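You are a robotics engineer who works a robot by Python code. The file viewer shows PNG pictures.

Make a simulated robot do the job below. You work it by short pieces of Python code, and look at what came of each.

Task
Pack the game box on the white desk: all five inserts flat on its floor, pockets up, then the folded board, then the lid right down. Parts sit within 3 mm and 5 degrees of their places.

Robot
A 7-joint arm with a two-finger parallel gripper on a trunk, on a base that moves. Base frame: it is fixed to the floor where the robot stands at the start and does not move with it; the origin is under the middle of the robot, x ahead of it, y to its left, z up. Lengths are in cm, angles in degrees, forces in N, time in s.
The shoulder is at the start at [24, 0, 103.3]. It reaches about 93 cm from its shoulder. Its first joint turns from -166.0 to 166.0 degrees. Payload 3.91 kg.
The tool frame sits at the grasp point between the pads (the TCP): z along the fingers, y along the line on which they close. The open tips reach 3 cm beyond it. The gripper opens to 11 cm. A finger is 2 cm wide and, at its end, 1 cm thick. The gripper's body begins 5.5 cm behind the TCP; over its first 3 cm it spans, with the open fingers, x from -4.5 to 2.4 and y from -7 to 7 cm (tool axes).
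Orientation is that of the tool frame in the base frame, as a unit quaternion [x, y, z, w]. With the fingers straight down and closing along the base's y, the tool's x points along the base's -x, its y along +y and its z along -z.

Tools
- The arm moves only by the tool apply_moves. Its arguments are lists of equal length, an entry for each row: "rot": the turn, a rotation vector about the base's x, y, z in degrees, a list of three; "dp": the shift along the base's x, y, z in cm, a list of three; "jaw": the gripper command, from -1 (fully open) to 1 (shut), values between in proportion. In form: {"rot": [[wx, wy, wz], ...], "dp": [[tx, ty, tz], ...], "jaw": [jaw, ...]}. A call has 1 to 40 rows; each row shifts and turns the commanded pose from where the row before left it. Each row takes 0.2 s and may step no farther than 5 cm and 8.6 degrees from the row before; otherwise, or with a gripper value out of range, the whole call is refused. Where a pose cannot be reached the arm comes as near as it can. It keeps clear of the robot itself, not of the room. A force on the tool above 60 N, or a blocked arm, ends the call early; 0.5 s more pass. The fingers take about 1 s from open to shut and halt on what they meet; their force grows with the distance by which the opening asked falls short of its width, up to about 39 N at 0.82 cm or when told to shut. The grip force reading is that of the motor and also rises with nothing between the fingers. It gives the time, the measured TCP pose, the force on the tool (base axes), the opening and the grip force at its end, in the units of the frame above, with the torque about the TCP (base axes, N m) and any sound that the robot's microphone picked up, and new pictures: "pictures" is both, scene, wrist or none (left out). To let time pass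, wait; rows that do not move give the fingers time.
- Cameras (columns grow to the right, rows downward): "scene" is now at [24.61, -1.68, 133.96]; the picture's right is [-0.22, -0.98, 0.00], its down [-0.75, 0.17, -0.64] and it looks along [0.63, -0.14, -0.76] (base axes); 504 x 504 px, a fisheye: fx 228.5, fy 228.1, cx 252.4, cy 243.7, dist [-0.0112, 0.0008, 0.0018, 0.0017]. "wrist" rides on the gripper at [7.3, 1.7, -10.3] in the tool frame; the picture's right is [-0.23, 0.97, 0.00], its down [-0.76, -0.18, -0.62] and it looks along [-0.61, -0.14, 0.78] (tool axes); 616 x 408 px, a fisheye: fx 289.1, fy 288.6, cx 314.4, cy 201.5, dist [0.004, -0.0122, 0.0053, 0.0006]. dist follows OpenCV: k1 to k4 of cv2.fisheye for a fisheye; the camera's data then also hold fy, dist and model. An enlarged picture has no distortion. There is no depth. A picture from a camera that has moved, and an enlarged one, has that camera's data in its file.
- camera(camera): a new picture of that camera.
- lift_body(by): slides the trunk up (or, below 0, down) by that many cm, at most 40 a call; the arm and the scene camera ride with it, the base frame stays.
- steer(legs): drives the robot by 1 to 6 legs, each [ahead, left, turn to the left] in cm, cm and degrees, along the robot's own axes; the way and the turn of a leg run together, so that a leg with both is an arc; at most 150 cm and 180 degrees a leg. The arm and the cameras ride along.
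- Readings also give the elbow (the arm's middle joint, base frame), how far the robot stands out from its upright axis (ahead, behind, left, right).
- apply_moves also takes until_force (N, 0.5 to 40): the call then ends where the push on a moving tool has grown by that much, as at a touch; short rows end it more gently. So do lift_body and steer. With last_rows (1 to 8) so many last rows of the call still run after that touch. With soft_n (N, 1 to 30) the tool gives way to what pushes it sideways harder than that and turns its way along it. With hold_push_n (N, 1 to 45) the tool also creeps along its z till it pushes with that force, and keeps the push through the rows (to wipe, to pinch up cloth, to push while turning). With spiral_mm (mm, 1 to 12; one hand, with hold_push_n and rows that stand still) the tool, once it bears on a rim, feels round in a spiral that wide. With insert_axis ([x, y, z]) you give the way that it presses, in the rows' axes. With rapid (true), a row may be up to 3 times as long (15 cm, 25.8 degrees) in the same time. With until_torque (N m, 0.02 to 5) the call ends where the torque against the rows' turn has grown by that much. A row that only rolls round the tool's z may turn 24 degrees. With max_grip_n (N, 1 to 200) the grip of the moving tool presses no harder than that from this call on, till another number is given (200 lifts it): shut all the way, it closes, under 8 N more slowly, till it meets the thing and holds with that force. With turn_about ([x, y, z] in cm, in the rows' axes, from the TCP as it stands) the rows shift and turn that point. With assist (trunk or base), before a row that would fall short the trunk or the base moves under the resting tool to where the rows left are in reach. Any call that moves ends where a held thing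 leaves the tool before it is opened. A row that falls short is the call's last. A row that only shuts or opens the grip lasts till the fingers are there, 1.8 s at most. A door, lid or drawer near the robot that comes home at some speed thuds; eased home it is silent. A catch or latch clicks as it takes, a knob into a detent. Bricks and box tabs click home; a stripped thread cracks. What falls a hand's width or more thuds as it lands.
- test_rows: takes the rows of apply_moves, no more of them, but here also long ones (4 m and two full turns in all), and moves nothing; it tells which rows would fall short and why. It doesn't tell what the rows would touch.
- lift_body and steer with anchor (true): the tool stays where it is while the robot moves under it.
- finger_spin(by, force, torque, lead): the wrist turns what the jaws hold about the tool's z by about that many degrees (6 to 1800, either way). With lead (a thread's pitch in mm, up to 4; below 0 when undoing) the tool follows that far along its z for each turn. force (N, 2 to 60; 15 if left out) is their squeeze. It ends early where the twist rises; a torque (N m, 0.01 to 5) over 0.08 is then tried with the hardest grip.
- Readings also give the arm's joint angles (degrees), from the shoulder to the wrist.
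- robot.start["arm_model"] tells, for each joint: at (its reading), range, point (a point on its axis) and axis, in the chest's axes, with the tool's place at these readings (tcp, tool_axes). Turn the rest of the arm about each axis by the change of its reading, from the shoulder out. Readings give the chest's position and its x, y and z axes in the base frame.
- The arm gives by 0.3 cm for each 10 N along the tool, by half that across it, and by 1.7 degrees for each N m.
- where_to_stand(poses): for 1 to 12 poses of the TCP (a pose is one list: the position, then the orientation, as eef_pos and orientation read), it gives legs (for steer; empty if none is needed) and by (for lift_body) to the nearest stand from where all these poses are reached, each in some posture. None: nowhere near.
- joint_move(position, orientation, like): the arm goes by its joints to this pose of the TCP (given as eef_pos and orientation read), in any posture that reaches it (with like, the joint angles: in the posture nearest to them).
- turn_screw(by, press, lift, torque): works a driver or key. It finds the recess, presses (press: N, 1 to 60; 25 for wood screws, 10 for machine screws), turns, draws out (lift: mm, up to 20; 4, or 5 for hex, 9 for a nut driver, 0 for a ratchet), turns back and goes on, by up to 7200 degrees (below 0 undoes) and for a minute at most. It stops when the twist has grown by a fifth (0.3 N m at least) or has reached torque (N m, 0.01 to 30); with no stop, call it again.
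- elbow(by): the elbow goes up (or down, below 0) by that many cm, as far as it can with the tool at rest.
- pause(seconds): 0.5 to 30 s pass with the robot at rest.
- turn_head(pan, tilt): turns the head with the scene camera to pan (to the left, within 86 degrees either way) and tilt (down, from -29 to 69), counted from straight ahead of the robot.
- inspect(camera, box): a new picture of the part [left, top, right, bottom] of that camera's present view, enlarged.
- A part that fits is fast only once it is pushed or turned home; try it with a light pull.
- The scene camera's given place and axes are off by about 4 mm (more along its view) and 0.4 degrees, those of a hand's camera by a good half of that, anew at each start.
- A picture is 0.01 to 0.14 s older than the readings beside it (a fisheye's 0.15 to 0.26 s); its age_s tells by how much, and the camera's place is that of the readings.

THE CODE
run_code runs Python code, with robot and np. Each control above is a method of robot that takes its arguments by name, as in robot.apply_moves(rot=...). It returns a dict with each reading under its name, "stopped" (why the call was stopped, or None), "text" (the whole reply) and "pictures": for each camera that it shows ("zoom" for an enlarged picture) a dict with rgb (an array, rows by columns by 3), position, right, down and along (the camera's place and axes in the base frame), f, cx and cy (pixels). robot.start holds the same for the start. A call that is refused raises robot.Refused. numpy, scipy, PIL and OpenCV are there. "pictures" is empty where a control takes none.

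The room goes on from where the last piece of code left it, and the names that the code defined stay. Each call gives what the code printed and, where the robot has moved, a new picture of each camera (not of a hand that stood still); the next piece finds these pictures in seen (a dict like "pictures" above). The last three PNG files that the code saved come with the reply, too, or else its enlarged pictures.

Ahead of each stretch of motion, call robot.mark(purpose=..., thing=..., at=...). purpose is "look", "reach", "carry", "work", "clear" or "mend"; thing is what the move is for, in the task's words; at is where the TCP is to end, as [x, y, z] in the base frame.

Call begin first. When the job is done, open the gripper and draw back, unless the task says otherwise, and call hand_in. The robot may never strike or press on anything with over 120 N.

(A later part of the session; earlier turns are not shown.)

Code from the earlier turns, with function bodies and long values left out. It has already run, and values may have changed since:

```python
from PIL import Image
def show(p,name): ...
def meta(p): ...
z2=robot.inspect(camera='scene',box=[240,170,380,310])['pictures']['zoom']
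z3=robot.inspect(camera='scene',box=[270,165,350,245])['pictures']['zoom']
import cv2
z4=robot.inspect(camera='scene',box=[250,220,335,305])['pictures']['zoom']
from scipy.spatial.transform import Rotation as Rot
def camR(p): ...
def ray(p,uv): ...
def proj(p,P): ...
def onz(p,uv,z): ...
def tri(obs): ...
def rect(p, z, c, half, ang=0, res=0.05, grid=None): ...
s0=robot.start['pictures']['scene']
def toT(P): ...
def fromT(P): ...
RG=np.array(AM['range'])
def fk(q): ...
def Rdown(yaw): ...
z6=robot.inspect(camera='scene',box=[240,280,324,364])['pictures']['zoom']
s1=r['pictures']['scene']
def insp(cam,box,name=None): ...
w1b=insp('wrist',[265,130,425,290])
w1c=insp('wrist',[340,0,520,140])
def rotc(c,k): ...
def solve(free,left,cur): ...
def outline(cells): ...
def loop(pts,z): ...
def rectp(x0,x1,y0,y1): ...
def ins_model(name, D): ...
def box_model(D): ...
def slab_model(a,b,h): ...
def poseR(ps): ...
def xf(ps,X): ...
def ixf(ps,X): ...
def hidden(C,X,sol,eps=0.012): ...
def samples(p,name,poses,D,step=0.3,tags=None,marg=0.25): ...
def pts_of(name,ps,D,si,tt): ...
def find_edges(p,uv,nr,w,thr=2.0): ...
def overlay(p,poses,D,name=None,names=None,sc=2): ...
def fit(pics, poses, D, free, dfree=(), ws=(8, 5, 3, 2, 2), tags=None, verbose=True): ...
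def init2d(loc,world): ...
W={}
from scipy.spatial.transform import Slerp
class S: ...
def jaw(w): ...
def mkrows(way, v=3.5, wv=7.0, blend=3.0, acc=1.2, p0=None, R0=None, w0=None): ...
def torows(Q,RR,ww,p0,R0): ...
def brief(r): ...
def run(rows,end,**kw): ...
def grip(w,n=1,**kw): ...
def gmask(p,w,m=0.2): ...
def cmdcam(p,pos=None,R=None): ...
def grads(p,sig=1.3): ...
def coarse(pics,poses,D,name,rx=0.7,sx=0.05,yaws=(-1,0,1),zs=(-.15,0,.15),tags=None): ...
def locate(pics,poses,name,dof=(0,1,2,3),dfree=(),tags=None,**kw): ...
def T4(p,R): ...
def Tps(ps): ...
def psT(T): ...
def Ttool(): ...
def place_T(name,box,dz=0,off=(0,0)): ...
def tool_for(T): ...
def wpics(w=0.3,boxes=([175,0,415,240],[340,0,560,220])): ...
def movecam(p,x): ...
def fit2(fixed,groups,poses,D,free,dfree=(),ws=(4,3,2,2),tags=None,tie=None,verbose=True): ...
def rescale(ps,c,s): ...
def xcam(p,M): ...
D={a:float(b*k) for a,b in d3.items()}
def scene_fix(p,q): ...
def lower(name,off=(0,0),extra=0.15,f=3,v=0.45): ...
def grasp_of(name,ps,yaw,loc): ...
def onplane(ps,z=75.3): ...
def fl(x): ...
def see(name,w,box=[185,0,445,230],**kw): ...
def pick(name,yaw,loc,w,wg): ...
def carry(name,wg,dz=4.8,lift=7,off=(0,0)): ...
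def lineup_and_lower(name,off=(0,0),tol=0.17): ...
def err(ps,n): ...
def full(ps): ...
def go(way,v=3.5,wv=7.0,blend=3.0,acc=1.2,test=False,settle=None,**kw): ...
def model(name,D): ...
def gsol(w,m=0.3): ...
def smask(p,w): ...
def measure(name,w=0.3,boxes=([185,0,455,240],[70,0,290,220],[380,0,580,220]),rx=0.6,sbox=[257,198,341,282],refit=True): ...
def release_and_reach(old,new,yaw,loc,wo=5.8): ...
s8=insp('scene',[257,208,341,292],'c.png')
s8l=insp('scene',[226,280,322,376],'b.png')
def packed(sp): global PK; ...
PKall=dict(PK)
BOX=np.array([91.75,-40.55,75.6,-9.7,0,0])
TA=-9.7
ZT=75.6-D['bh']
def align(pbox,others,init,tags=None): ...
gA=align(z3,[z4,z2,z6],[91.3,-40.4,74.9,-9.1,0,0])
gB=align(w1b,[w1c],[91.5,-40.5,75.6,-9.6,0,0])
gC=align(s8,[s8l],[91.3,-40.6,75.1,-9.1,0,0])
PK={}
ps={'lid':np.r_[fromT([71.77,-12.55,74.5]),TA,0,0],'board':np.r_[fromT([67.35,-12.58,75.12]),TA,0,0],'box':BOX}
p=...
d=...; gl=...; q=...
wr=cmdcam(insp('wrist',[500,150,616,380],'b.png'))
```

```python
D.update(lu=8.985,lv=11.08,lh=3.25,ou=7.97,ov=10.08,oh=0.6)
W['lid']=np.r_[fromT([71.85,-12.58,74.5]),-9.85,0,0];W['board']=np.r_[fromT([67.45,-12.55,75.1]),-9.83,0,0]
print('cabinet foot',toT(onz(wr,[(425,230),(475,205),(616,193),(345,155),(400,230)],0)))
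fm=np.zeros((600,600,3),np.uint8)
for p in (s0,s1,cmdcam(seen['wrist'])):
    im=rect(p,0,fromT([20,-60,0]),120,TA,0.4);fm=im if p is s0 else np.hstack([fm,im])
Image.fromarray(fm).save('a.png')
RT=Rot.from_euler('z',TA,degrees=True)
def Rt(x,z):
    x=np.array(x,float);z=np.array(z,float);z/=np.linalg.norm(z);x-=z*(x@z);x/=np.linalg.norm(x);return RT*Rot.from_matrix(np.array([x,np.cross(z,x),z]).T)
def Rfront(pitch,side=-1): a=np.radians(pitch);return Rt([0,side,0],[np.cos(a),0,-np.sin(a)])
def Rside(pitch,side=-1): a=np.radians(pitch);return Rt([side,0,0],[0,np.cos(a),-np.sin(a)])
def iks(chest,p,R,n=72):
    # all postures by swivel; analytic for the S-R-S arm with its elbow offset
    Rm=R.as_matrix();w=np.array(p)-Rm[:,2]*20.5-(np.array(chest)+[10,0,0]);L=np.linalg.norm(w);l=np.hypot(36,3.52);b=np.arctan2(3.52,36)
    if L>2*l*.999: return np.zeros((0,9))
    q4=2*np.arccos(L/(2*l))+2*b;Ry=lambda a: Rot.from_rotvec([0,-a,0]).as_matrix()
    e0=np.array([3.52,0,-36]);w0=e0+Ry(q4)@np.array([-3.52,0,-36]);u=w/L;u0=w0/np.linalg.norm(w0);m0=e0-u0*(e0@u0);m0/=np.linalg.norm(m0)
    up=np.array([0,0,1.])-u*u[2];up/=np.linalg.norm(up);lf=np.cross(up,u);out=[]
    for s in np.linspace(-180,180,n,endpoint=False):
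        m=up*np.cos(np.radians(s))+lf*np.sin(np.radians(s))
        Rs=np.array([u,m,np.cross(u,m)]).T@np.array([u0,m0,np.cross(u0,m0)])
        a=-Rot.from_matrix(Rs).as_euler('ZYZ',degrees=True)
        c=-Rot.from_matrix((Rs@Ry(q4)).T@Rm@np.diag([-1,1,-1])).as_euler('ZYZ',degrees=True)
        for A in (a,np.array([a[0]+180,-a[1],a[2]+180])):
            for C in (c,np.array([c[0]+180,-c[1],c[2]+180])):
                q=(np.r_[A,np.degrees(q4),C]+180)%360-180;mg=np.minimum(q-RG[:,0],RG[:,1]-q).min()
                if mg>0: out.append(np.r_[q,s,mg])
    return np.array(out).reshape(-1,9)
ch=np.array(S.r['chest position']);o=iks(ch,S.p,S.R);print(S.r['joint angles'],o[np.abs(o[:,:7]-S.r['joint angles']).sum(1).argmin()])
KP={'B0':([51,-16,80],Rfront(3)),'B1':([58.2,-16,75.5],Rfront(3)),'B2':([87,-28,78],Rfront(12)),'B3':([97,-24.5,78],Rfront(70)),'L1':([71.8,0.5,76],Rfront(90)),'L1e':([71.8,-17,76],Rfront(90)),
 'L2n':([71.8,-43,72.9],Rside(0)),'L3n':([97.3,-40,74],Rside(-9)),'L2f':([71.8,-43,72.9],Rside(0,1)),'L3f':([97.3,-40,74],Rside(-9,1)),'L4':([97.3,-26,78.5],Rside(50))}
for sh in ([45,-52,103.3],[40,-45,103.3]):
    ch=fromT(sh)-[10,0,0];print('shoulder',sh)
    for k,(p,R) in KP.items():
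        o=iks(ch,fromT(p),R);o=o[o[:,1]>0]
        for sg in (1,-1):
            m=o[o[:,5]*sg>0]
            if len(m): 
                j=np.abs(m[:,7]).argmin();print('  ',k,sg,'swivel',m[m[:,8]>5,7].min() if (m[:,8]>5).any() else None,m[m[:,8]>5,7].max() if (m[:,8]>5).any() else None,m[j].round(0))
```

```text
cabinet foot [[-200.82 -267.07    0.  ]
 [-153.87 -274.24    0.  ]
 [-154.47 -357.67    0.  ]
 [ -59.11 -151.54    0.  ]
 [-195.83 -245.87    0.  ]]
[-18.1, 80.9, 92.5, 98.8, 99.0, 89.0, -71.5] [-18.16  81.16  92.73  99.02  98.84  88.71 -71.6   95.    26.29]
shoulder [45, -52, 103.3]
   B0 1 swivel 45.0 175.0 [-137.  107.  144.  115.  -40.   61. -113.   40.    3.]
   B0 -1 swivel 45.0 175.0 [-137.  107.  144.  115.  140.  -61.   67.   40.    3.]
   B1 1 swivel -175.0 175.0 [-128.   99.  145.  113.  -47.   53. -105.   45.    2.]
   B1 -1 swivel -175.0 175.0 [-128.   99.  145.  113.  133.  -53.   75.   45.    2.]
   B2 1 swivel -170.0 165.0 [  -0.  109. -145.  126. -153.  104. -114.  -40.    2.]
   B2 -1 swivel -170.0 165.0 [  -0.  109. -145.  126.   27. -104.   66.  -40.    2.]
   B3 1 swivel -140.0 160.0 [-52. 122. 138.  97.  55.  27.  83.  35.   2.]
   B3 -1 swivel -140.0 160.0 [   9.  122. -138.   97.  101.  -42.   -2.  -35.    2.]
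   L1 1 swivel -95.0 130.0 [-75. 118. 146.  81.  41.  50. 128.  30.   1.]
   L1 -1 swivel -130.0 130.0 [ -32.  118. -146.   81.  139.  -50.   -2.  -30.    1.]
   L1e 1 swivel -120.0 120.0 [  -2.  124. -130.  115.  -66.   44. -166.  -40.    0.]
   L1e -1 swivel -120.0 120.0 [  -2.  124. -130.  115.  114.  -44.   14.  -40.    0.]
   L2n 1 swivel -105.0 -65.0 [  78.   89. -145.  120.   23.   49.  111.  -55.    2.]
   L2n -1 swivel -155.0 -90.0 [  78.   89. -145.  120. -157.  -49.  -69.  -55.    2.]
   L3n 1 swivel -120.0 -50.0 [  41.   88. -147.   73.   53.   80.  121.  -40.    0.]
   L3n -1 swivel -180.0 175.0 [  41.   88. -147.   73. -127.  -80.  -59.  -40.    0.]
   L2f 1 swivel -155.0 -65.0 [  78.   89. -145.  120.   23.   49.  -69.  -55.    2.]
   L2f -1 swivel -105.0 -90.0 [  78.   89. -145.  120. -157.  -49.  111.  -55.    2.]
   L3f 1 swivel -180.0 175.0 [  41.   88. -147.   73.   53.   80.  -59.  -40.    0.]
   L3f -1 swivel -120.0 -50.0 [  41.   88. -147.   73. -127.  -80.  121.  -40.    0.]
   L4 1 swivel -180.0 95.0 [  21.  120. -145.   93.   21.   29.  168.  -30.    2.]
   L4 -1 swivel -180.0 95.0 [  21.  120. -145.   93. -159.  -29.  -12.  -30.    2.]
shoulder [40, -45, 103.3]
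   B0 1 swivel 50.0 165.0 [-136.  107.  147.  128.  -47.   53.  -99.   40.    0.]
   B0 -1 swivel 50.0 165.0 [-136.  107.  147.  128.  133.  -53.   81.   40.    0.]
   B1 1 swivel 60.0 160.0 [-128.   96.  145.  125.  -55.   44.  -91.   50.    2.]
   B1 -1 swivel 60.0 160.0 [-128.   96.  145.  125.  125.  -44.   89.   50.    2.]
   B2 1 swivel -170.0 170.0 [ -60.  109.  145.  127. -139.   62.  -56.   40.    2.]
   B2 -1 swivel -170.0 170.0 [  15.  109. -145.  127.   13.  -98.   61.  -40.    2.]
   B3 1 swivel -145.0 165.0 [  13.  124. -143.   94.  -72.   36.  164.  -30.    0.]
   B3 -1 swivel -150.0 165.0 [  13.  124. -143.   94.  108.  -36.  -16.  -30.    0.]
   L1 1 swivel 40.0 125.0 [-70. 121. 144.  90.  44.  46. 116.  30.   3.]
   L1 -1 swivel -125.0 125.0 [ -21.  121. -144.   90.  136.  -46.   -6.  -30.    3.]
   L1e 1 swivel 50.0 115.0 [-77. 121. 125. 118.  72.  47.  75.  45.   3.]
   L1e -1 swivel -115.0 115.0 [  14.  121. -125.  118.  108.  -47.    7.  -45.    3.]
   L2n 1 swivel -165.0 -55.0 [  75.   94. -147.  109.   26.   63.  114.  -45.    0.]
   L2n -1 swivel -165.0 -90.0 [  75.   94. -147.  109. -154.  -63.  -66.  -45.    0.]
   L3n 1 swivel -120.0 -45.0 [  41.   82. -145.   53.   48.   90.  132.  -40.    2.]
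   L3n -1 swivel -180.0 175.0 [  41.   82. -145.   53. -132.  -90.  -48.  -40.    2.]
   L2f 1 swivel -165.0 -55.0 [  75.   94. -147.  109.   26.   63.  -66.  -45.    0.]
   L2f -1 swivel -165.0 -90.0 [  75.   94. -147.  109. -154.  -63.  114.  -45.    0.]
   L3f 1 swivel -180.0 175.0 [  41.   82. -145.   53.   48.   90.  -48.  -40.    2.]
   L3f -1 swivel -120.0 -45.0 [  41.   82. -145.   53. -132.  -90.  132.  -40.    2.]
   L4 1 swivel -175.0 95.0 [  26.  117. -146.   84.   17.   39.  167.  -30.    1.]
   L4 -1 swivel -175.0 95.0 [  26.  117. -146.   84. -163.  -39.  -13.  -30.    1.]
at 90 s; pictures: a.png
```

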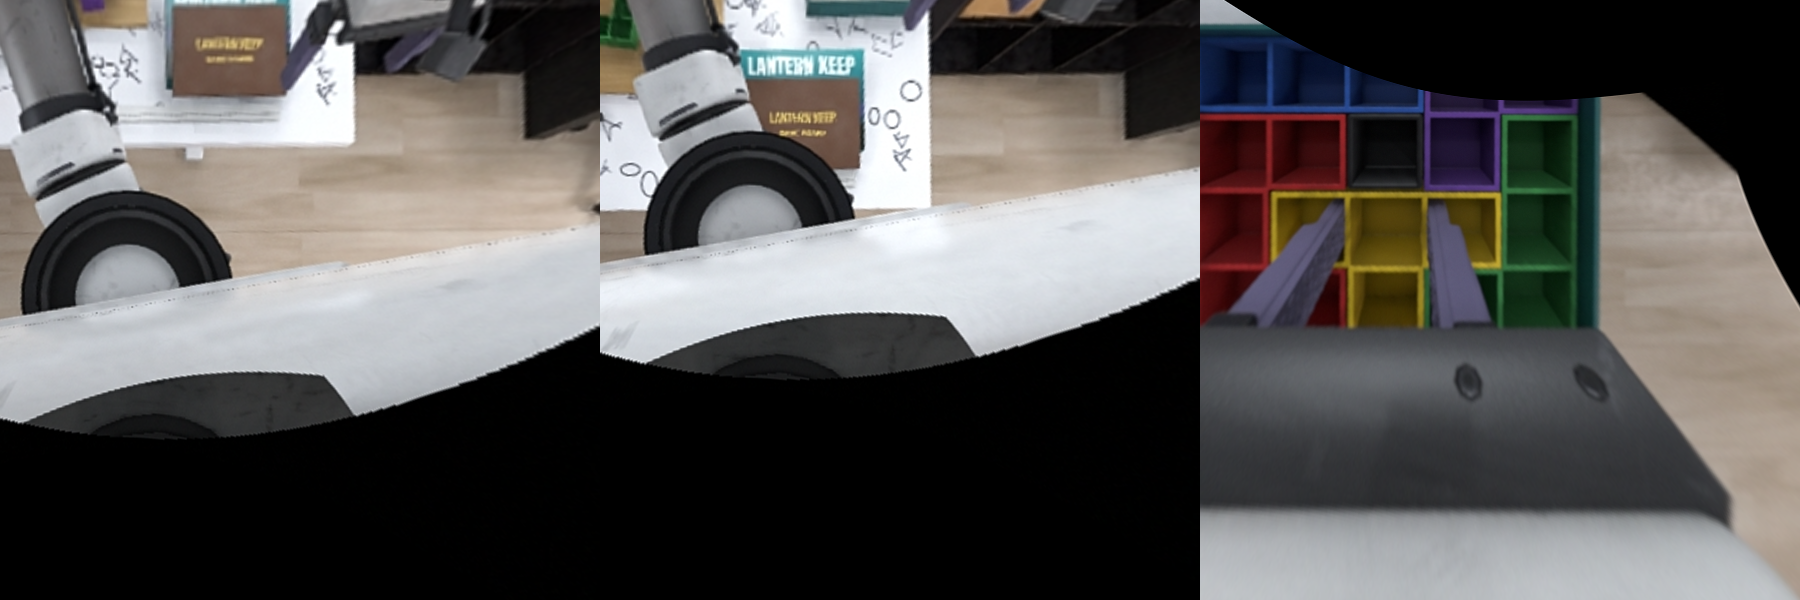

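```python
print(robot.test_rows(rot=[[0,0,0]],dp=[[0,0,3]],jaw=[1]).keys())
GP=np.array([[x,y,z] for x in(-2.4,2.4) for y in(-7,-3.5,0,3.5,7) for z in(-5.5,-8.5,-11.5)]+[[x,y,z] for x in(-1,1) for y in(-2.5,2.5) for z in(3,0,-3)]+[[x,y,z] for x in(6,10) for y in(-.5,4) for z in(-9,-13.5)]+[[-5,y,z] for y in(-2.3,2.3) for z in(-7,-12)])
def bdist(X,lo,hi):
    d=np.maximum(np.array(lo)-X,X-np.array(hi));return np.linalg.norm(np.maximum(d,0),axis=1)+np.minimum(d.max(1),0)
OB={'desk':([52.7,-37.2,68.3],[122,97,71.3]),'lid':([59.4,-23.7,71],[80.9,-1.4,75.1]),'box':([88.6,-35.3,71],[106,-13.8,75.6]),'shelf':([109,-152,0],[140,-61,110])}
def clear(ch,q,ob=None):
    ob=ob or OB;p,Rm,pts,_=fk(q);s=pts[1]+ch;e=pts[3]+ch;w=pts[5]+ch;p=p+ch;t=np.linspace(0,1,8)[:,None]
    parts={'upper':(s+(e-s)*t,6),'elbow':(e[None],7.5),'fore':(e+(w-e)*t,5.5),'wrist':(np.array([w,w+Rm[:,2]*6]),6),'hand':(p+GP@Rm.T,0)};res=[]
    for a,(X,r) in parts.items():
        for b,(lo,hi) in ob.items(): res.append((round(float(bdist(toT(X),lo,hi).min()-r),1),a,b))
        if a!='upper': res.append((round(float(bdist(X-ch,[-28,-13,-100],[0,13,30]).min()-r),1),a,'trunk'))
    return min(x for x in res if x[1]!='hand'),min(x for x in res if x[1]=='hand'),toT(p)[0],toT(e)[0]
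def jpath(ch,q0,q1,ob=None,n=21,show=False):
    L=[clear(ch,q0+(q1-q0)*t,ob) for t in np.linspace(0,1,n)];P=np.array([l[2] for l in L]);d=P[-1]-P[0];t=np.clip((P-P[0])@d/(d@d),0,1)
    if show:
        for l in L[::2]: print('    ',l)
    return min(l[0] for l in L),min(l[1] for l in L),round(float(np.linalg.norm(P-P[0]-t[:,None]*d,axis=1).max()),1),round(float(P[:,2].min()),1)
def pickq(ch,p,R,sw,near):
    o=iks(ch,fromT(p),R);o=o[(o[:,1]>0)&(abs((o[:,7]-sw+180)%360-180)<1)]
    return o[np.abs(o[:,:7]-near[:7]).sum(1).argmin()] if len(o) else None
qn=np.array(S.r['joint angles']);ch0=np.array(S.r['chest position'])
qup=pickq(ch0,[84,-14,90],Rfront(90),90,qn);print('up',qup)
for sh in ([45,-52,103.3],[48,-58,103.3],[52,-62,103.3]):
    ch=fromT(sh)-[10,0,0];print('shoulder',sh)
    for sw in (90,120,150):
        q=pickq(ch,[51,-16,84],Rfront(10),sw,qup)
        if q is not None: print(' B0',q.round(0),jpath(ch,qup[:7],q[:7]))
    for k,sws in (('B1',(90,120,150)),('B2',(70,100,130,-120)),('B3',(90,-90)),('L1',(90,-90)),('L1e',(90,-90)),('L2n',(-90,-120,-150)),('L3n',(-90,-120,-150)),('L4',(-90,))):
        for sw in sws:
            q=pickq(ch,*KP[k],sw,qup)
            if q is not None: print('  ',k,q.round(0),clear(ch,q[:7])[0],clear(ch,q[:7])[3].round(0))
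```

```text
dict_keys(['stopped', 'text', 'every row is in reach', 'pictures'])
up [-40.6   94.64  80.52 127.54  80.52  94.64  11.99  90.    19.46]
shoulder [45, -52, 103.3]
 B0 [-164.   79.  109.  121. -157.  -48.    6.   90.    0.] ((-7.6, 'elbow', 'trunk'), (2.7, 'hand', 'lid'), 29.1, 81.5)
   B1 [-154.   71.  121.  113.   14.   42. -155.   90.   10.] (-3.0, 'elbow', 'trunk') [ 14. -40.  90.]
   B2 [-95.  91. 128. 126.  53. -32. 141.  70.  19.] (1.3, 'wrist', 'lid') [ 39. -16. 102.]
   B2 [-109.   68.  117.  126.   12.  -15. -161.  100.   11.] (1.3, 'wrist', 'lid') [ 32. -22.  88.]
   B2 [-122.   43.  111.  126.  132.   26.   96.  130.   21.] (1.3, 'wrist', 'lid') [ 32. -32.  76.]
   B2 [  42.   52. -112.  126.  -32. -100.   -6. -120.   15.] (1.3, 'wrist', 'lid') [ 70. -64.  80.]
   B3 [-70.  86.  95.  97. 101.  67.  71.  90.  38.] (10.0, 'wrist', 'box') [ 55. -17. 100.]
   B3 [ 27.  86. -95.  97.  65. -83.  -8. -90.  32.] (10.0, 'wrist', 'box') [ 80. -59. 100.]
   L1 [-94.  85.  94.  81.  94.  85. 112.  90.  30.] (9.5, 'wrist', 'lid') [ 40. -16. 100.]
   L1 [-13.  85. -94.  81.  86. -85.  14. -90.  30.] (9.5, 'wrist', 'lid') [ 77. -35. 100.]
   L1e [-101.   85.   97.  115.   97.   85.   85.   90.   30.] (9.4, 'wrist', 'lid') [ 36. -17. 100.]
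   L1e [ 15.  85. -97. 115.  83. -85.  20. -90.  30.] (9.4, 'wrist', 'lid') [ 81. -52. 100.]
   L2n [ 101.   69. -132.  120.  158.  -49.  -29.  -90.    6.] (13.1, 'elbow', 'trunk') [ 47. -85.  88.]
   L2n [ 120.   49. -127.  120.  129.  -65.   -4. -120.   20.] (3.0, 'elbow', 'trunk') [ 39. -77.  78.]
   L2n [ 147.   28. -133.  120.  110.  -87.    9. -150.   14.] (-8.7, 'elbow', 'trunk') [ 36. -64.  70.]
   L3n [  60.   65. -110.   73.    3.   66.  147.  -90.   25.] (5.7, 'wrist', 'shelf') [ 68. -74.  87.]
   L3n [  63.   48.  -87.   73.  152.  -70.  -14. -120.   12.] (5.7, 'wrist', 'shelf') [ 64. -71.  79.]
   L3n [  54.   31.  -56.   73.  124.  -82.   -0. -150.   33.] (5.7, 'wrist', 'shelf') [ 61. -64.  73.]
   L4 [ 43.  83. -97.  93. 107. -50.  51. -90.  41.] (8.0, 'wrist', 'box') [ 77. -69.  99.]
shoulder [48, -58, 103.3]
 B0 [-158.   79.  106.  108. -160.  -56.    7.   90.    4.] ((-4.2, 'elbow', 'trunk'), (2.2, 'hand', 'lid'), 33.1, 81.0)
 B0 [-161.   55.   89.  108.   49.   70.  164.  120.    3.] ((-7.8, 'elbow', 'trunk'), (5.2, 'hand', 'lid'), 12.7, 84.0)
 B0 [-154.   31.   65.  108.   69.   90.  152.  150.   10.] ((-8.8, 'elbow', 'trunk'), (6.3, 'hand', 'lid'), 14.4, 84.0)
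   B1 [-149.   71.  116.  102.   13.   50. -157.   90.   15.] (-0.7, 'elbow', 'trunk') [ 18. -43.  90.]
   B1 [-158.   49.  101.  102. -134.  -62.   -2.  120.    6.] (-7.3, 'elbow', 'trunk') [ 23. -49.  79.]
   B1 [-159.   25.   83.  102.   69.   81.  165.  150.    5.] (-11.0, 'elbow', 'trunk') [ 33. -51.  71.]
   B2 [-103.   90.  126.  122.   72.  -23.  124.   70.   21.] (1.3, 'wrist', 'lid') [ 37. -24. 102.]
   B2 [-116.   68.  114.  122.  144.    6.   67.  100.   20.] (1.3, 'wrist', 'lid') [ 31. -30.  88.]
   B2 [-127.   43.  105.  122.  108.   29.  119.  130.   25.] (0.7, 'elbow', 'trunk') [ 33. -39.  76.]
   B2 [  27.   51. -108.  122.  -31. -108.   -4. -120.    7.] (1.3, 'wrist', 'lid') [ 75. -63.  80.]
   B3 [-76.  86.  95.  94.  98.  66.  80.  90.  38.] (10.0, 'wrist', 'box') [ 54. -22. 100.]
   B3 [ 19.  86. -95.  94.  65. -85.  -2. -90.  30.] (10.0, 'wrist', 'box') [ 84. -60. 100.]
   L1 [-92.  85.  93.  68.  93.  85. 124.  90.  30.] (9.5, 'wrist', 'lid') [ 44. -22. 100.]
   L1 [-24.  85. -93.  68.  87. -85.  12. -90.  30.] (9.5, 'wrist', 'lid') [ 76. -35. 100.]
   L1e [-105.   85.   97.  108.   97.   85.   95.   90.   30.] (9.4, 'wrist', 'lid') [ 36. -24. 100.]
   L1e [  4.  85. -97. 108.  83. -85.  24. -90.  30.] (9.4, 'wrist', 'lid') [ 83. -51. 100.]
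   L2n [  95.   69. -138.  126.  163.  -37.  -37.  -90.    1.] (14.4, 'wrist', 'desk') [ 53. -90.  88.]
   L2n [ 117.   51. -135.  126.  126.  -52.   -5. -120.   12.] (4.0, 'elbow', 'trunk') [ 42. -84.  79.]
   L2n [ 148.   33. -145.  126.  107.  -76.    8. -150.    2.] (-9.7, 'elbow', 'trunk') [ 36. -71.  72.]
   L3n [  58.   65. -113.   82.    7.   57.  142.  -90.   30.] (5.7, 'wrist', 'shelf') [ 72. -80.  87.]
   L3n [  64.   46.  -93.   82.  152.  -60.  -15. -120.   12.] (5.7, 'wrist', 'shelf') [ 66. -77.  78.]
   L3n [  58.   27.  -66.   82.  123.  -73.    1. -150.   41.] (5.7, 'wrist', 'shelf') [ 62. -69.  72.]
   L4 [ 37.  83. -97.  96. 101. -47.  61. -90.  41.] (8.0, 'wrist', 'box') [ 81. -71.  99.]
shoulder [52, -62, 103.3]
 B0 [-155.   79.  103.   97. -161.  -64.    8.   90.    3.] ((-2.4, 'elbow', 'trunk'), (1.5, 'hand', 'lid'), 37.1, 80.4)
 B0 [-156.   56.   83.   97.   46.   76.  168.  120.    4.] ((-5.1, 'elbow', 'trunk'), (5.7, 'hand', 'lid'), 15.6, 84.0)
 B0 [-145.   35.   56.   97.   67.   95.  155.  150.   17.] ((-5.3, 'elbow', 'trunk'), (6.8, 'hand', 'lid'), 18.0, 84.0)
   B1 [-147.   70.  112.   92.   13.   58. -159.   90.   13.] (0.3, 'elbow', 'trunk') [ 22. -46.  90.]
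   B1 [-153.   49.   93.   92. -137.  -69.    0.  120.   11.] (-4.9, 'elbow', 'trunk') [ 27. -50.  80.]
   B1 [-147.   28.   68.   92.   67.   86.  168.  150.    4.] (-7.9, 'elbow', 'trunk') [ 37. -52.  72.]
   B2 [-111.   90.  125.  119.   98.  -19.  100.   70.   22.] (1.3, 'wrist', 'lid') [ 36. -29. 101.]
   B2 [-123.   68.  112.  119.   65.    9.  147.  100.   25.] (1.3, 'wrist', 'lid') [ 32. -36.  88.]
   B2 [-132.   43.  102.  119.   93.   34.  133.  130.   28.] (-0.4, 'elbow', 'trunk') [ 35. -44.  76.]
   B3 [-83.  86.  95.  95.  96.  66.  87.  90.  38.] (10.0, 'wrist', 'box') [ 54. -26. 100.]
   B3 [ 13.  86. -95.  95.  65. -87.   4. -90.  28.] (10.0, 'wrist', 'box') [ 88. -60. 100.]
   L1 [-93.  85.  93.  60.  93.  85. 132.  90.  30.] (9.5, 'wrist', 'lid') [ 48. -26. 100.]
   L1 [-33.  85. -93.  60.  87. -85.  12. -90.  30.] (9.5, 'wrist', 'lid') [ 76. -35. 100.]
   L1e [-109.   85.   96.  105.   96.   85.  104.   90.   30.] (9.4, 'wrist', 'lid') [ 38. -29. 100.]
   L1e [ -4.  85. -96. 105.  84. -85.  29. -90.  30.] (9.4, 'wrist', 'lid') [ 86. -50. 100.]
   L2n [  90.   70. -144.  131.   -8.   27.  130.  -90.    3.] (14.4, 'wrist', 'desk') [ 60. -94.  88.]
   L2n [ 115.   53. -144.  131.  125.  -42.   -8. -120.    3.] (5.0, 'elbow', 'trunk') [ 47. -89.  80.]
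   L3n [  59.   66. -117.   90.   11.   49.  136.  -90.   30.] (5.7, 'wrist', 'shelf') [ 76. -84.  87.]
   L3n [  67.   46. -100.   90.  152.  -52.  -16. -120.   12.] (5.7, 'wrist', 'shelf') [ 69. -81.  78.]
   L3n [  66.   25.  -78.   90.  122.  -66.    2. -150.   42.] (5.7, 'wrist', 'shelf') [ 63. -73.  71.]
   L4 [ 34.  84. -98. 100.  94. -45.  72. -90.  40.] (8.0, 'wrist', 'box') [ 86. -73.  99.]
at 90 s; pictures: scene, wrist
```

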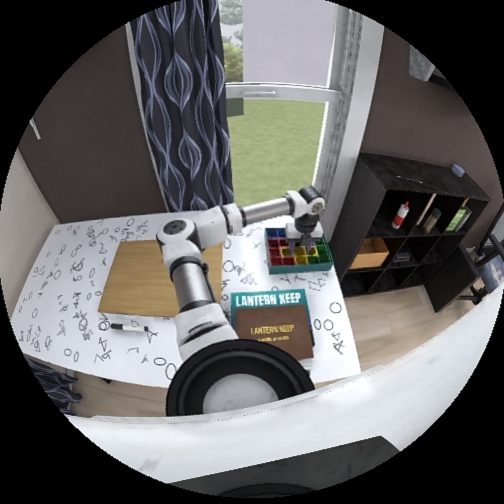

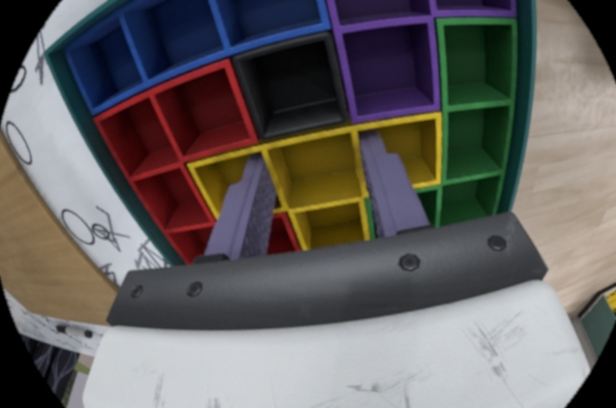

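```python
qup=pickq(ch0,[95.2,-24.5,85],S.R,90,qn);print('up',qup)
KP['B2']=([86.5,-28,80],Rfront(16));KP['B3']=([93,-24.5,77.5],Rfront(45))
for sh in ([14,-20,103.3],[18,-26,103.3]):
    ch=fromT(sh)-[10,0,0];print('shoulder',sh)
    for sw in (90,110):
        q=pickq(ch,[51,-16,80],Rfront(5),sw,qup)
        if q is not None: print(' B0',q.round(0),jpath(ch,qup[:7],q[:7]))
    for k,sws in (('B1',(70,90,120)),('B2',(70,90,120)),('B3',(90,)),('L1',(90,)),('L1e',(90,))):
        for sw in sws:
            q=pickq(ch,*KP[k],sw,qup)
            if q is not None: print('  ',k,q.round(0),clear(ch,q[:7])[0],clear(ch,q[:7])[3].round(0))
KP['L2n']=([69.3,-42,72.9],Rside(0));KP['L2p']=([69.3,-48,72.9],Rside(0));KP['L3n']=([94.8,-41,74],Rside(-8));KP['L3e']=([94.8,-38,74],Rside(0))
for sh in ([54,-88,103.3],[58,-92,103.3]):
    ch=fromT(sh)-[10,0,0];print('shoulder',sh)
    for k in ('L2p','L2n','L3n','L3e','L4'):
        for sw in (70,90,120,150):
            q=pickq(ch,*KP[k],sw,np.array([-120,70,100,100,20,80,-60]))
            if q is not None: print('  ',k,q.round(0),clear(ch,q[:7])[0],clear(ch,q[:7])[3].round(0))
```

```text
up [-18.29  91.41  88.31 100.27  88.    91.39 -72.47  90.    23.61]
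shoulder [14, -20, 103.3]
 B0 [ -83.   77.  140.  147. -129.   65.  -12.   90.    0.] ((8.5, 'wrist', 'desk'), (5.9, 'hand', 'desk'), 23.6, 80.0)
 B0 [ -99.   65.  140.  147. -131.   51.    2.  110.    0.] ((7.6, 'wrist', 'desk'), (5.9, 'hand', 'desk'), 20.7, 80.0)
   B1 [ -59.   84.  141.  132. -133.   78.  -31.   70.    6.] (4.2, 'wrist', 'desk') [29. 12. 97.]
   B1 [ -73.   72.  135.  132. -129.   64.  -18.   90.   12.] (4.2, 'wrist', 'desk') [21. 13. 90.]
   B1 [ -95.   52.  133.  132. -130.   43.    3.  120.   14.] (4.2, 'wrist', 'desk') [10.  7. 79.]
   B2 [-23.  90. 117.  89.  -1. -53. 158.  70.  14.] (3.9, 'wrist', 'lid') [ 46.  -3. 102.]
   B2 [ -29.   56.   82.   89.    8.  -51. -158.  120.   14.] (3.9, 'wrist', 'lid') [40. -4. 84.]
   B3 [-17.  81.  95.  61. 128.  47.  40.  90.  36.] (6.8, 'wrist', 'lid') [47. -7. 98.]
   L1 [-47.  85.  94.  74.  94.  85.  72.  90.  30.] (9.5, 'wrist', 'lid') [ 37.   8. 100.]
   L1e [-35.  85.  94.  84.  94.  85.  51.  90.  30.] (9.4, 'wrist', 'lid') [ 42.   3. 100.]
shoulder [18, -26, 103.3]
   B1 [ -78.   84.  143.  134. -122.   65.  -32.   70.    4.] (4.2, 'wrist', 'desk') [22.  9. 97.]
   B1 [ -92.   72.  138.  134. -120.   49.  -21.   90.    9.] (4.2, 'wrist', 'desk') [14.  7. 90.]
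   B1 [-115.   53.  137.  134. -129.   26.    5.  120.   10.] (4.2, 'wrist', 'desk') [ 5. -2. 80.]
   B2 [-34.  91. 118.  99.   4. -53. 157.  70.  15.] (3.9, 'wrist', 'lid') [ 46.  -3. 103.]
   B2 [ -42.   55.   87.   99.    6.  -50. -154.  120.   18.] (3.9, 'wrist', 'lid') [39. -5. 83.]
   B3 [-29.  82.  96.  75. 131.  48.  38.  90.  33.] (6.8, 'wrist', 'lid') [48. -6. 98.]
   L1 [-56.  85.  94.  78.  94.  85.  77.  90.  30.] (9.5, 'wrist', 'lid') [ 36.   5. 100.]
   L1e [-46.  85.  95.  92.  95.  85.  53.  90.  30.] (9.4, 'wrist', 'lid') [ 41.   2. 100.]
shoulder [54, -88, 103.3]
   L2p [-114.   69.  137.  126.   40. -109.  -22.   90.    6.] (10.1, 'fore', 'trunk') [ 38. -59.  88.]
   L2p [-136.   51.  135.  126.   57.  -89.   -4.  120.   12.] (-0.6, 'elbow', 'trunk') [ 34. -71.  78.]
   L2n [-104.   81.  138.  119.   25. -107.  -36.   70.    8.] (13.4, 'wrist', 'desk') [ 42. -55.  95.]
   L2n [-117.   69.  131.  119.   38.  -98.  -21.   90.   16.] (9.8, 'elbow', 'trunk') [ 37. -60.  88.]
   L2n [-136.   48.  126.  119.   53.  -79.   -4.  120.   21.] (-0.6, 'elbow', 'trunk') [ 35. -71.  78.]
   L2n [-162.   28.  132.  119.   63.  -57.   11.  150.    2.] (-10.7, 'elbow', 'trunk') [ 40. -83.  70.]
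   L3n [ -63.   77.  126.   83.    6. -109.  -36.   70.    6.] (8.2, 'wrist', 'shelf') [ 67. -56.  93.]
   L3n [ -70.   66.  114.   83.   26. -106.  -23.   90.    9.] (8.2, 'wrist', 'shelf') [ 63. -57.  87.]
   L3n [-76.  46.  94.  83.  51. -93.  -7. 120.  22.] (8.2, 'wrist', 'shelf') [ 59. -62.  78.]
   L3n [-71.  27.  68.  83.  73. -76.   2. 150.  39.] (8.2, 'wrist', 'shelf') [ 60. -71.  72.]
   L3e [ -66.   80.  124.   84.   -0. -102.  -36.   70.   13.] (8.4, 'wrist', 'shelf') [ 66. -55.  95.]
   L3e [ -72.   68.  111.   84.   17. -100.  -22.   90.   15.] (8.4, 'wrist', 'shelf') [ 62. -56.  89.]
   L3e [-77.  48.  91.  84.  41. -90.  -5. 120.  25.] (8.4, 'wrist', 'shelf') [ 59. -61.  79.]
   L3e [-70.  29.  63.  84.  62. -74.   8. 150.  41.] (8.4, 'wrist', 'shelf') [ 61. -70.  73.]
   L4 [-67.  93. 111.  60. -61. -65.   3.  70.  31.] (8.0, 'wrist', 'box') [ 66. -54. 104.]
   L4 [ -69.   83.   94.   60.  134.   73. -170.   90.    2.] (8.0, 'wrist', 'box') [ 64. -54.  99.]
   L4 [ -66.   68.   67.   60.  157.   82. -158.  120.    7.] (8.0, 'wrist', 'box') [ 65. -56.  91.]
   L4 [-56.  57.  36.  60.   1. -84.  37. 150.  31.] (8.0, 'wrist', 'box') [ 69. -60.  86.]
shoulder [58, -92, 103.3]
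   L2p [-112.   81.  142.  124.   31. -107.  -35.   70.    5.] (12.6, 'fore', 'trunk') [ 42. -61.  95.]
   L2p [-126.   69.  136.  124.   43.  -96.  -21.   90.   11.] (7.6, 'elbow', 'trunk') [ 37. -67.  88.]
   L2p [-147.   50.  133.  124.   57.  -76.   -4.  120.   14.] (-4.1, 'elbow', 'trunk') [ 35. -79.  78.]
   L2n [-113.   81.  137.  117.   29.  -97.  -35.   70.   10.] (12.7, 'elbow', 'trunk') [ 41. -61.  95.]
   L2n [-125.   69.  129.  117.   40.  -87.  -21.   90.   18.] (7.8, 'elbow', 'trunk') [ 37. -67.  88.]
   L2n [-143.   48.  123.  117.   53.  -69.   -4.  120.   21.] (-2.8, 'elbow', 'trunk') [ 37. -78.  78.]
   L3n [ -71.   77.  127.   85.   11. -105.  -36.   70.   10.] (8.2, 'wrist', 'shelf') [ 66. -58.  93.]
   L3n [ -78.   66.  114.   85.   29. -101.  -23.   90.   14.] (8.2, 'wrist', 'shelf') [ 62. -60.  87.]
   L3n [-84.  46.  96.  85.  52. -88.  -8. 120.  27.] (8.2, 'wrist', 'shelf') [ 60. -66.  78.]
   L3n [-80.  26.  70.  85.  72. -70.   2. 150.  45.] (8.2, 'wrist', 'shelf') [ 61. -75.  72.]
   L3e [-73.  80. 125.  85.   4. -97. -35.  70.  18.] (8.4, 'wrist', 'shelf') [ 65. -58.  95.]
   L3e [-79.  68. 112.  85.  20. -94. -22.  90.  21.] (8.4, 'wrist', 'shelf') [ 62. -59.  89.]
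   L3e [-84.  48.  92.  85.  42. -84.  -5. 120.  31.] (8.4, 'wrist', 'shelf') [ 60. -65.  79.]
   L3e [-78.  29.  64.  85.  61. -68.   8. 150.  47.] (8.4, 'wrist', 'shelf') [ 62. -74.  72.]
   L4 [ -71.   92.  111.   58.  118.   61. -171.   70.    1.] (8.0, 'wrist', 'box') [ 67. -57. 104.]
   L4 [ -73.   83.   94.   58.  133.   69. -165.   90.    7.] (8.0, 'wrist', 'box') [ 66. -57.  99.]
   L4 [ -70.   69.   67.   58.  156.   78. -153.  120.    8.] (8.0, 'wrist', 'box') [ 67. -59.  92.]
   L4 [-60.  58.  36.  58.  -1. -81.  41. 150.  34.] (8.0, 'wrist', 'box') [ 71. -63.  87.]
at 90 s; pictures: none, as the robot has not moved
```

```python
def ik1(sh,p,Rm,s,near):
    w=np.array(p)-Rm[:,2]*20.5-sh;L=np.linalg.norm(w);l=np.hypot(36,3.52);b=np.arctan2(3.52,36)
    if L>2*l*.995: return None
    q4=2*np.arccos(L/(2*l))+2*b;c4,s4=np.cos(q4),np.sin(q4);R4=np.array([[c4,0,-s4],[0,1,0],[s4,0,c4]])
    e0=np.array([3.52,0,-36]);w0=e0+R4@np.array([-3.52,0,-36]);u=w/L;u0=w0/np.linalg.norm(w0);m0=e0-u0*(e0@u0);m0/=np.linalg.norm(m0)
    up=np.array([0,0,1.])-u*u[2];up/=np.linalg.norm(up);m=up*np.cos(np.radians(s))+np.cross(up,u)*np.sin(np.radians(s))
    Rs=np.array([u,m,np.cross(u,m)]).T@np.array([u0,m0,np.cross(u0,m0)])
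    zyz=lambda M: -np.degrees([np.arctan2(M[1,2],M[0,2]),np.arccos(np.clip(M[2,2],-1,1)),np.arctan2(M[2,1],-M[2,0])])
    out=[]
    for a,n in ((zyz(Rs),near[:3]),(zyz((Rs@R4).T@Rm@np.diag([-1,1,-1])),near[4:7])):
        c=[n+(x-n+180)%360-180 for x in (a,np.array([a[0]+180,-a[1],a[2]+180]))];out.append(min(c,key=lambda x:abs(x-n).sum()))
    return np.r_[out[0],np.degrees(q4),out[1]]
def dense(keys,n=8):
    out=[]
    for (p0,R0),(p1,R1) in zip(keys,keys[1:]):
        sl=Slerp([0,1],Rot.concatenate([R0,R1]));k=max(n,int(np.degrees((R1*R0.inv()).magnitude())/6))
        for t in np.linspace(0,1,k+1)[1:]: out.append((fromT(np.array(p0)*(1-t)+np.array(p1)*t),sl(t).as_matrix()))
    return out
def follow(sh,path,s,q):
    Q=[]
    for p,Rm in path:
        q=ik1(sh,p,Rm,s,q)
        if q is None: return None
        Q.append(q)
    return np.array(Q)
def score(Q): return -99 if Q is None else min(np.minimum(Q-RG[:,0],RG[:,1]-Q).min(),abs(Q[:,5]).min()*.7,Q[:,3].min()-30)
res=[]
for side in (-1,1):
    keys=[([51,-16,78],Rfront(3,side)),([58.2,-16,75.5],Rfront(3,side)),([60,-16,83],Rfront(3,side)),([86.5,-28,83],Rfront(12,side)),([85.5,-28,78],Rfront(25,side)),([92,-24.5,78],Rfront(50,side)),([71.8,0.5,79],Rfront(90,side)),([71.8,-17,76],Rfront(90,side))]
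    path=dense(keys,5)
    for u in range(12,50,6):
        for v in (-64,-56,-48,-40,-32,-24,-8,0,8):
            for z in (103.3,113.3):
                sh=fromT([u,v,z])
                for br in (1,-1):
                    sc=[];
                    for s in (90,110):
                        q=ik1(sh,*path[0],s,np.array([-80,70,110,110,0,0,0.]))
                        if q is None: sc.append(-99);continue
                        if q[5]*br<0: q[4:]=[(q[4]+360)%360-180,-q[5],(q[6]+360)%360-180]
                        sc.append(score(follow(sh,path,s,q)))
                    res.append((round(min(sc),1),side,u,v,z,br,None if q is None else q.round(0).tolist()))
res.sort(key=lambda x:-x[0])
for x in res[:16]: print(x)
```

```text
(np.float64(14.5), 1, 12, -32, 103.3, -1, [-114.0, 60.0, 128.0, 132.0, 47.0, -21.0, -1.0])
(np.float64(9.7), 1, 12, -24, 103.3, -1, [-102.0, 61.0, 135.0, 137.0, 52.0, -39.0, -2.0])
(np.float64(9.7), 1, 12, -8, 103.3, -1, [-59.0, 61.0, 135.0, 137.0, 49.0, -83.0, -3.0])
(np.float64(8.8), 1, 18, -32, 103.3, -1, [-130.0, 61.0, 136.0, 138.0, 55.0, -13.0, -4.0])
(np.float64(7.7), 1, 12, -32, 113.3, -1, [-114.0, 54.0, 136.0, 118.0, 86.0, -20.0, -34.0])
(np.float64(2.9), 1, 42, -56, 103.3, 1, [-159.0, 57.0, 107.0, 108.0, 37.0, 54.0, 2.0])
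(np.float64(2.9), 1, 48, -64, 113.3, 1, [-146.0, 52.0, 99.0, 75.0, 34.0, 72.0, 16.0])
(np.float64(2.3), 1, 12, -24, 113.3, -1, [-102.0, 55.0, 143.0, 122.0, 74.0, -38.0, -20.0])
(np.float64(1.9), 1, 18, -32, 113.3, -1, [-130.0, 56.0, 144.0, 123.0, 110.0, -15.0, -51.0])
(np.float64(1.8), 1, 48, -64, 103.3, 1, [-150.0, 58.0, 96.0, 89.0, 33.0, 67.0, 5.0])
(np.float64(1.5), 1, 18, -24, 103.3, -1, [-116.0, 64.0, 145.0, 143.0, 61.0, -34.0, -5.0])
(np.float64(1.5), 1, 18, -8, 103.3, -1, [-57.0, 64.0, 145.0, 143.0, 56.0, -93.0, -5.0])
(np.float64(1.2), 1, 42, -64, 103.3, 1, [-145.0, 58.0, 98.0, 92.0, 33.0, 59.0, 4.0])
(np.float64(-0.0), 1, 48, -56, 103.3, 1, [-164.0, 57.0, 105.0, 104.0, 37.0, 64.0, 3.0])
(np.float64(-2.0), 1, 12, -8, 113.3, -1, [-59.0, 55.0, 143.0, 122.0, 59.0, -80.0, -14.0])
(np.float64(-3.3), 1, 18, 0, 113.3, -1, [-32.0, 56.0, 144.0, 123.0, 52.0, -106.0, -16.0])
at 90 s; pictures: none, as the robot has not moved
```

```python
for u in (8,10,12,14):
    print(u,[round(min(score(follow(fromT([u,v,103.3]),path,s,np.array([-110,60,130,130,50,-30,0.]))) for s in (90,110)),1) for v in (-34,-31,-28,-25,-22)])
PK=dict(PKall)
robot.mark(purpose='clear',thing='yellow insert',at=fl(S.p+[0,0,10]))
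grip(5.8)
go([(S.p+[0,0,10],None,5.8)],settle=False)
s9=insp('scene',[257,208,341,292],'c.png');w9=cmdcam(insp('wrist',[130,0,480,200],'b.png'))
robot.mark(purpose='look',thing='floor beside the robot',at=fl(S.p))
r=robot.turn_head(pan=-86,tilt=66);sf=r['pictures']['scene'];print(meta(sf))
im=rect(sf,0,fromT([20,-60,0]),120,TA,0.3)
for (u,v),col in (((23.9,-9.1),(255,0,0)),((-13,-32),(0,200,0)),((40,-108),(0,0,255))): cv2.circle(im,(int((60-v)/.3),int((140-u)/.3)),int(34/.3),col,2)
Image.fromarray(im).save('a.png')
```

```text
8 [-99, np.float64(-4.3), np.float64(-1.9), np.float64(-1.0), np.float64(-1.5)]
10 [np.float64(4.3), np.float64(11.7), np.float64(13.0), np.float64(12.4), np.float64(11.2)]
12 [np.float64(11.7), np.float64(14.0), np.float64(11.8), np.float64(10.2), np.float64(8.9)]
14 [np.float64(10.1), np.float64(12.0), np.float64(9.8), np.float64(8.0), np.float64(6.2)]
t 90.7 stop: None | pos [89.79, -40.27, 75.96] err [0. 0. 0.] rot err [-0.03 -0.07  0.16] 
   F [0.5, 0.6, -0.3] M [-0.02, 0.02, -0.01] w 5.82 gf 0.0 q [-18.1, 81.0, 92.5, 98.8, 99.0, 89.0, -71.5] elbow [81.06, -5.1, 97.58] {'mean force': [-0.43, -0.15, -0.03], "joints allow a turn about the tool's z of": [240.0, -110.0]}
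t 92.4 stop: None | pos [89.85, -40.37, 86.06] err [ 0.06 -0.1   0.1 ] rot err [0.09 0.03 0.04] 
   F [-0.3, -0.3, 0.8] M [-0.02, 0.04, 0.03] w 5.82 gf 0.2 q [-17.8, 88.5, 84.5, 99.7, 90.2, 95.7, -72.4] elbow [81.56, -5.29, 103.09] {"joints allow a turn about the tool's z of": [240.0, -100.0]}
{'position': array([ 39.46, -18.94, 132.23]), 'right': array([-1.  , -0.07,  0.  ]), 'down': array([-0.06,  0.91, -0.41]), 'along': array([ 0.03, -0.41, -0.91]), 'f': 228.5, 'cx': 252.4, 'cy': 243.7, 'fy': 228.1, 'dist': array([-0.01,  0.  ,  0.  ,  0.  ]), 'model': 'fisheye', 'age_s': 0.177}
at 94 s; pictures: scene, wrist, c.png, b.png, a.png
```

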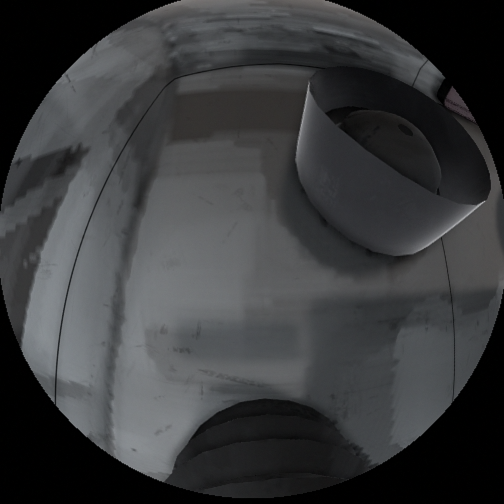

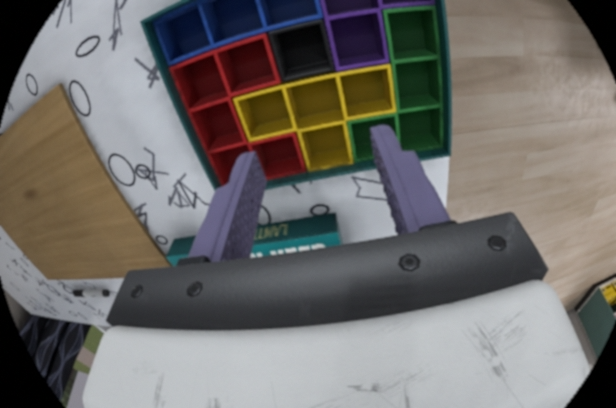

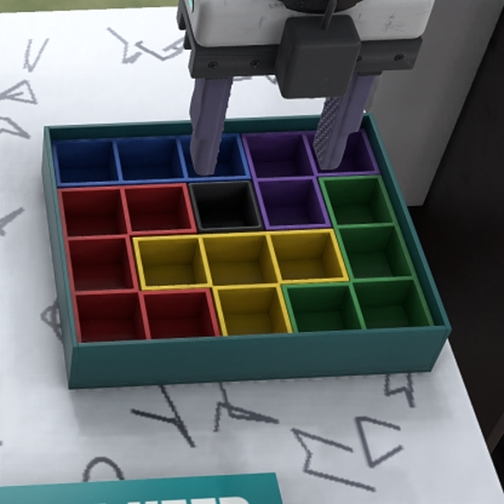

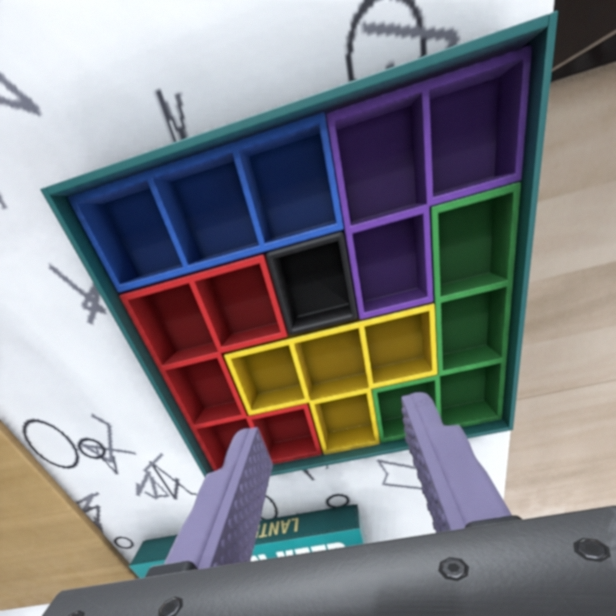

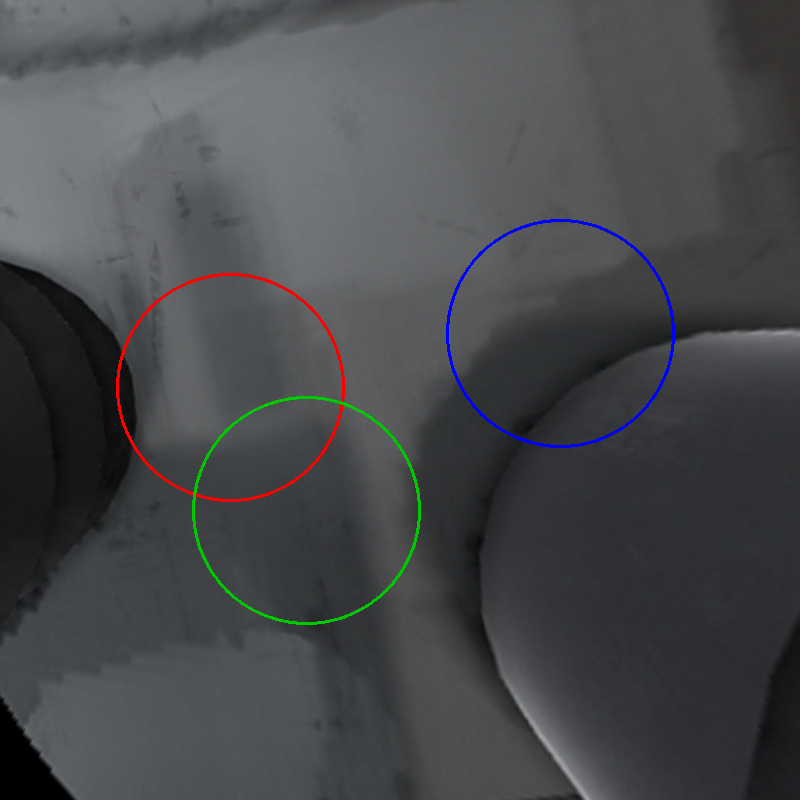

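```python
packed(s9)
robot.mark(purpose='reach',thing='folded board',at=fl(fromT([58,-16,75])))
r=robot.turn_head(pan=0,tilt=44)
r=robot.steer(legs=[[-39.5,-17.5,0]]);print(r['text'])
S.p=np.array(r['eef_pos']);S.R=Rot.from_quat(r['orientation']);S.r=r
print(toT(S.p),toT(np.array(r['chest position'])+[10,0,0]))
```

```text
n 1977 rms 0.38 {'box': [91.41, -40.42, 76.02, -9.99, 0.23, 0.37]} {}
purple [-0.05 -0.02  0.01 -0.18 -0.    0.  ]
blue [ 0.02 -0.05  0.01 -0.11 -0.    0.  ]
green [-0.01 -0.    0.01 -0.2  -0.    0.  ]
red [-0.01 -0.01  0.01 -0.01 -0.    0.  ]
yellow [-0.08 -0.06  0.01 -0.08 -0.    0.  ]
t: 98.7
eef_pos: [49.14, -58.05, 86.03]
orientation: [0.997, -0.082, -0.002, 0.002]
ft_force: [-0.5, 0.3, 0.7]
torque: [-0.01, -0.03, -0.01]
width: 5.82
grasp_force: 0.1
joint angles: [-17.8, 88.5, 84.5, 99.7, 90.2, 95.7, -72.4]
elbow: [40.54, -22.9, 103.11]
trunk travel left (down, up): [-55.0, 13.2]
robot x, y, heading: [-18.71, -30.65, -0.1]
stands out: [77.5, 34.0, 34.0, 34.0]
chest position: [-4.57, -30.7, 103.47]
chest axes: [[1.0, 0.0014, 0.0011], [-0.0014, 1.0, 0.0002], [-0.0011, -0.0002, 1.0]]
head pan, tilt: [0.1, 43.9]
[[ 58.22 -48.94  86.03]] [[ 10.52 -29.35 103.47]]
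at 99 s; pictures: scene, wrist
```

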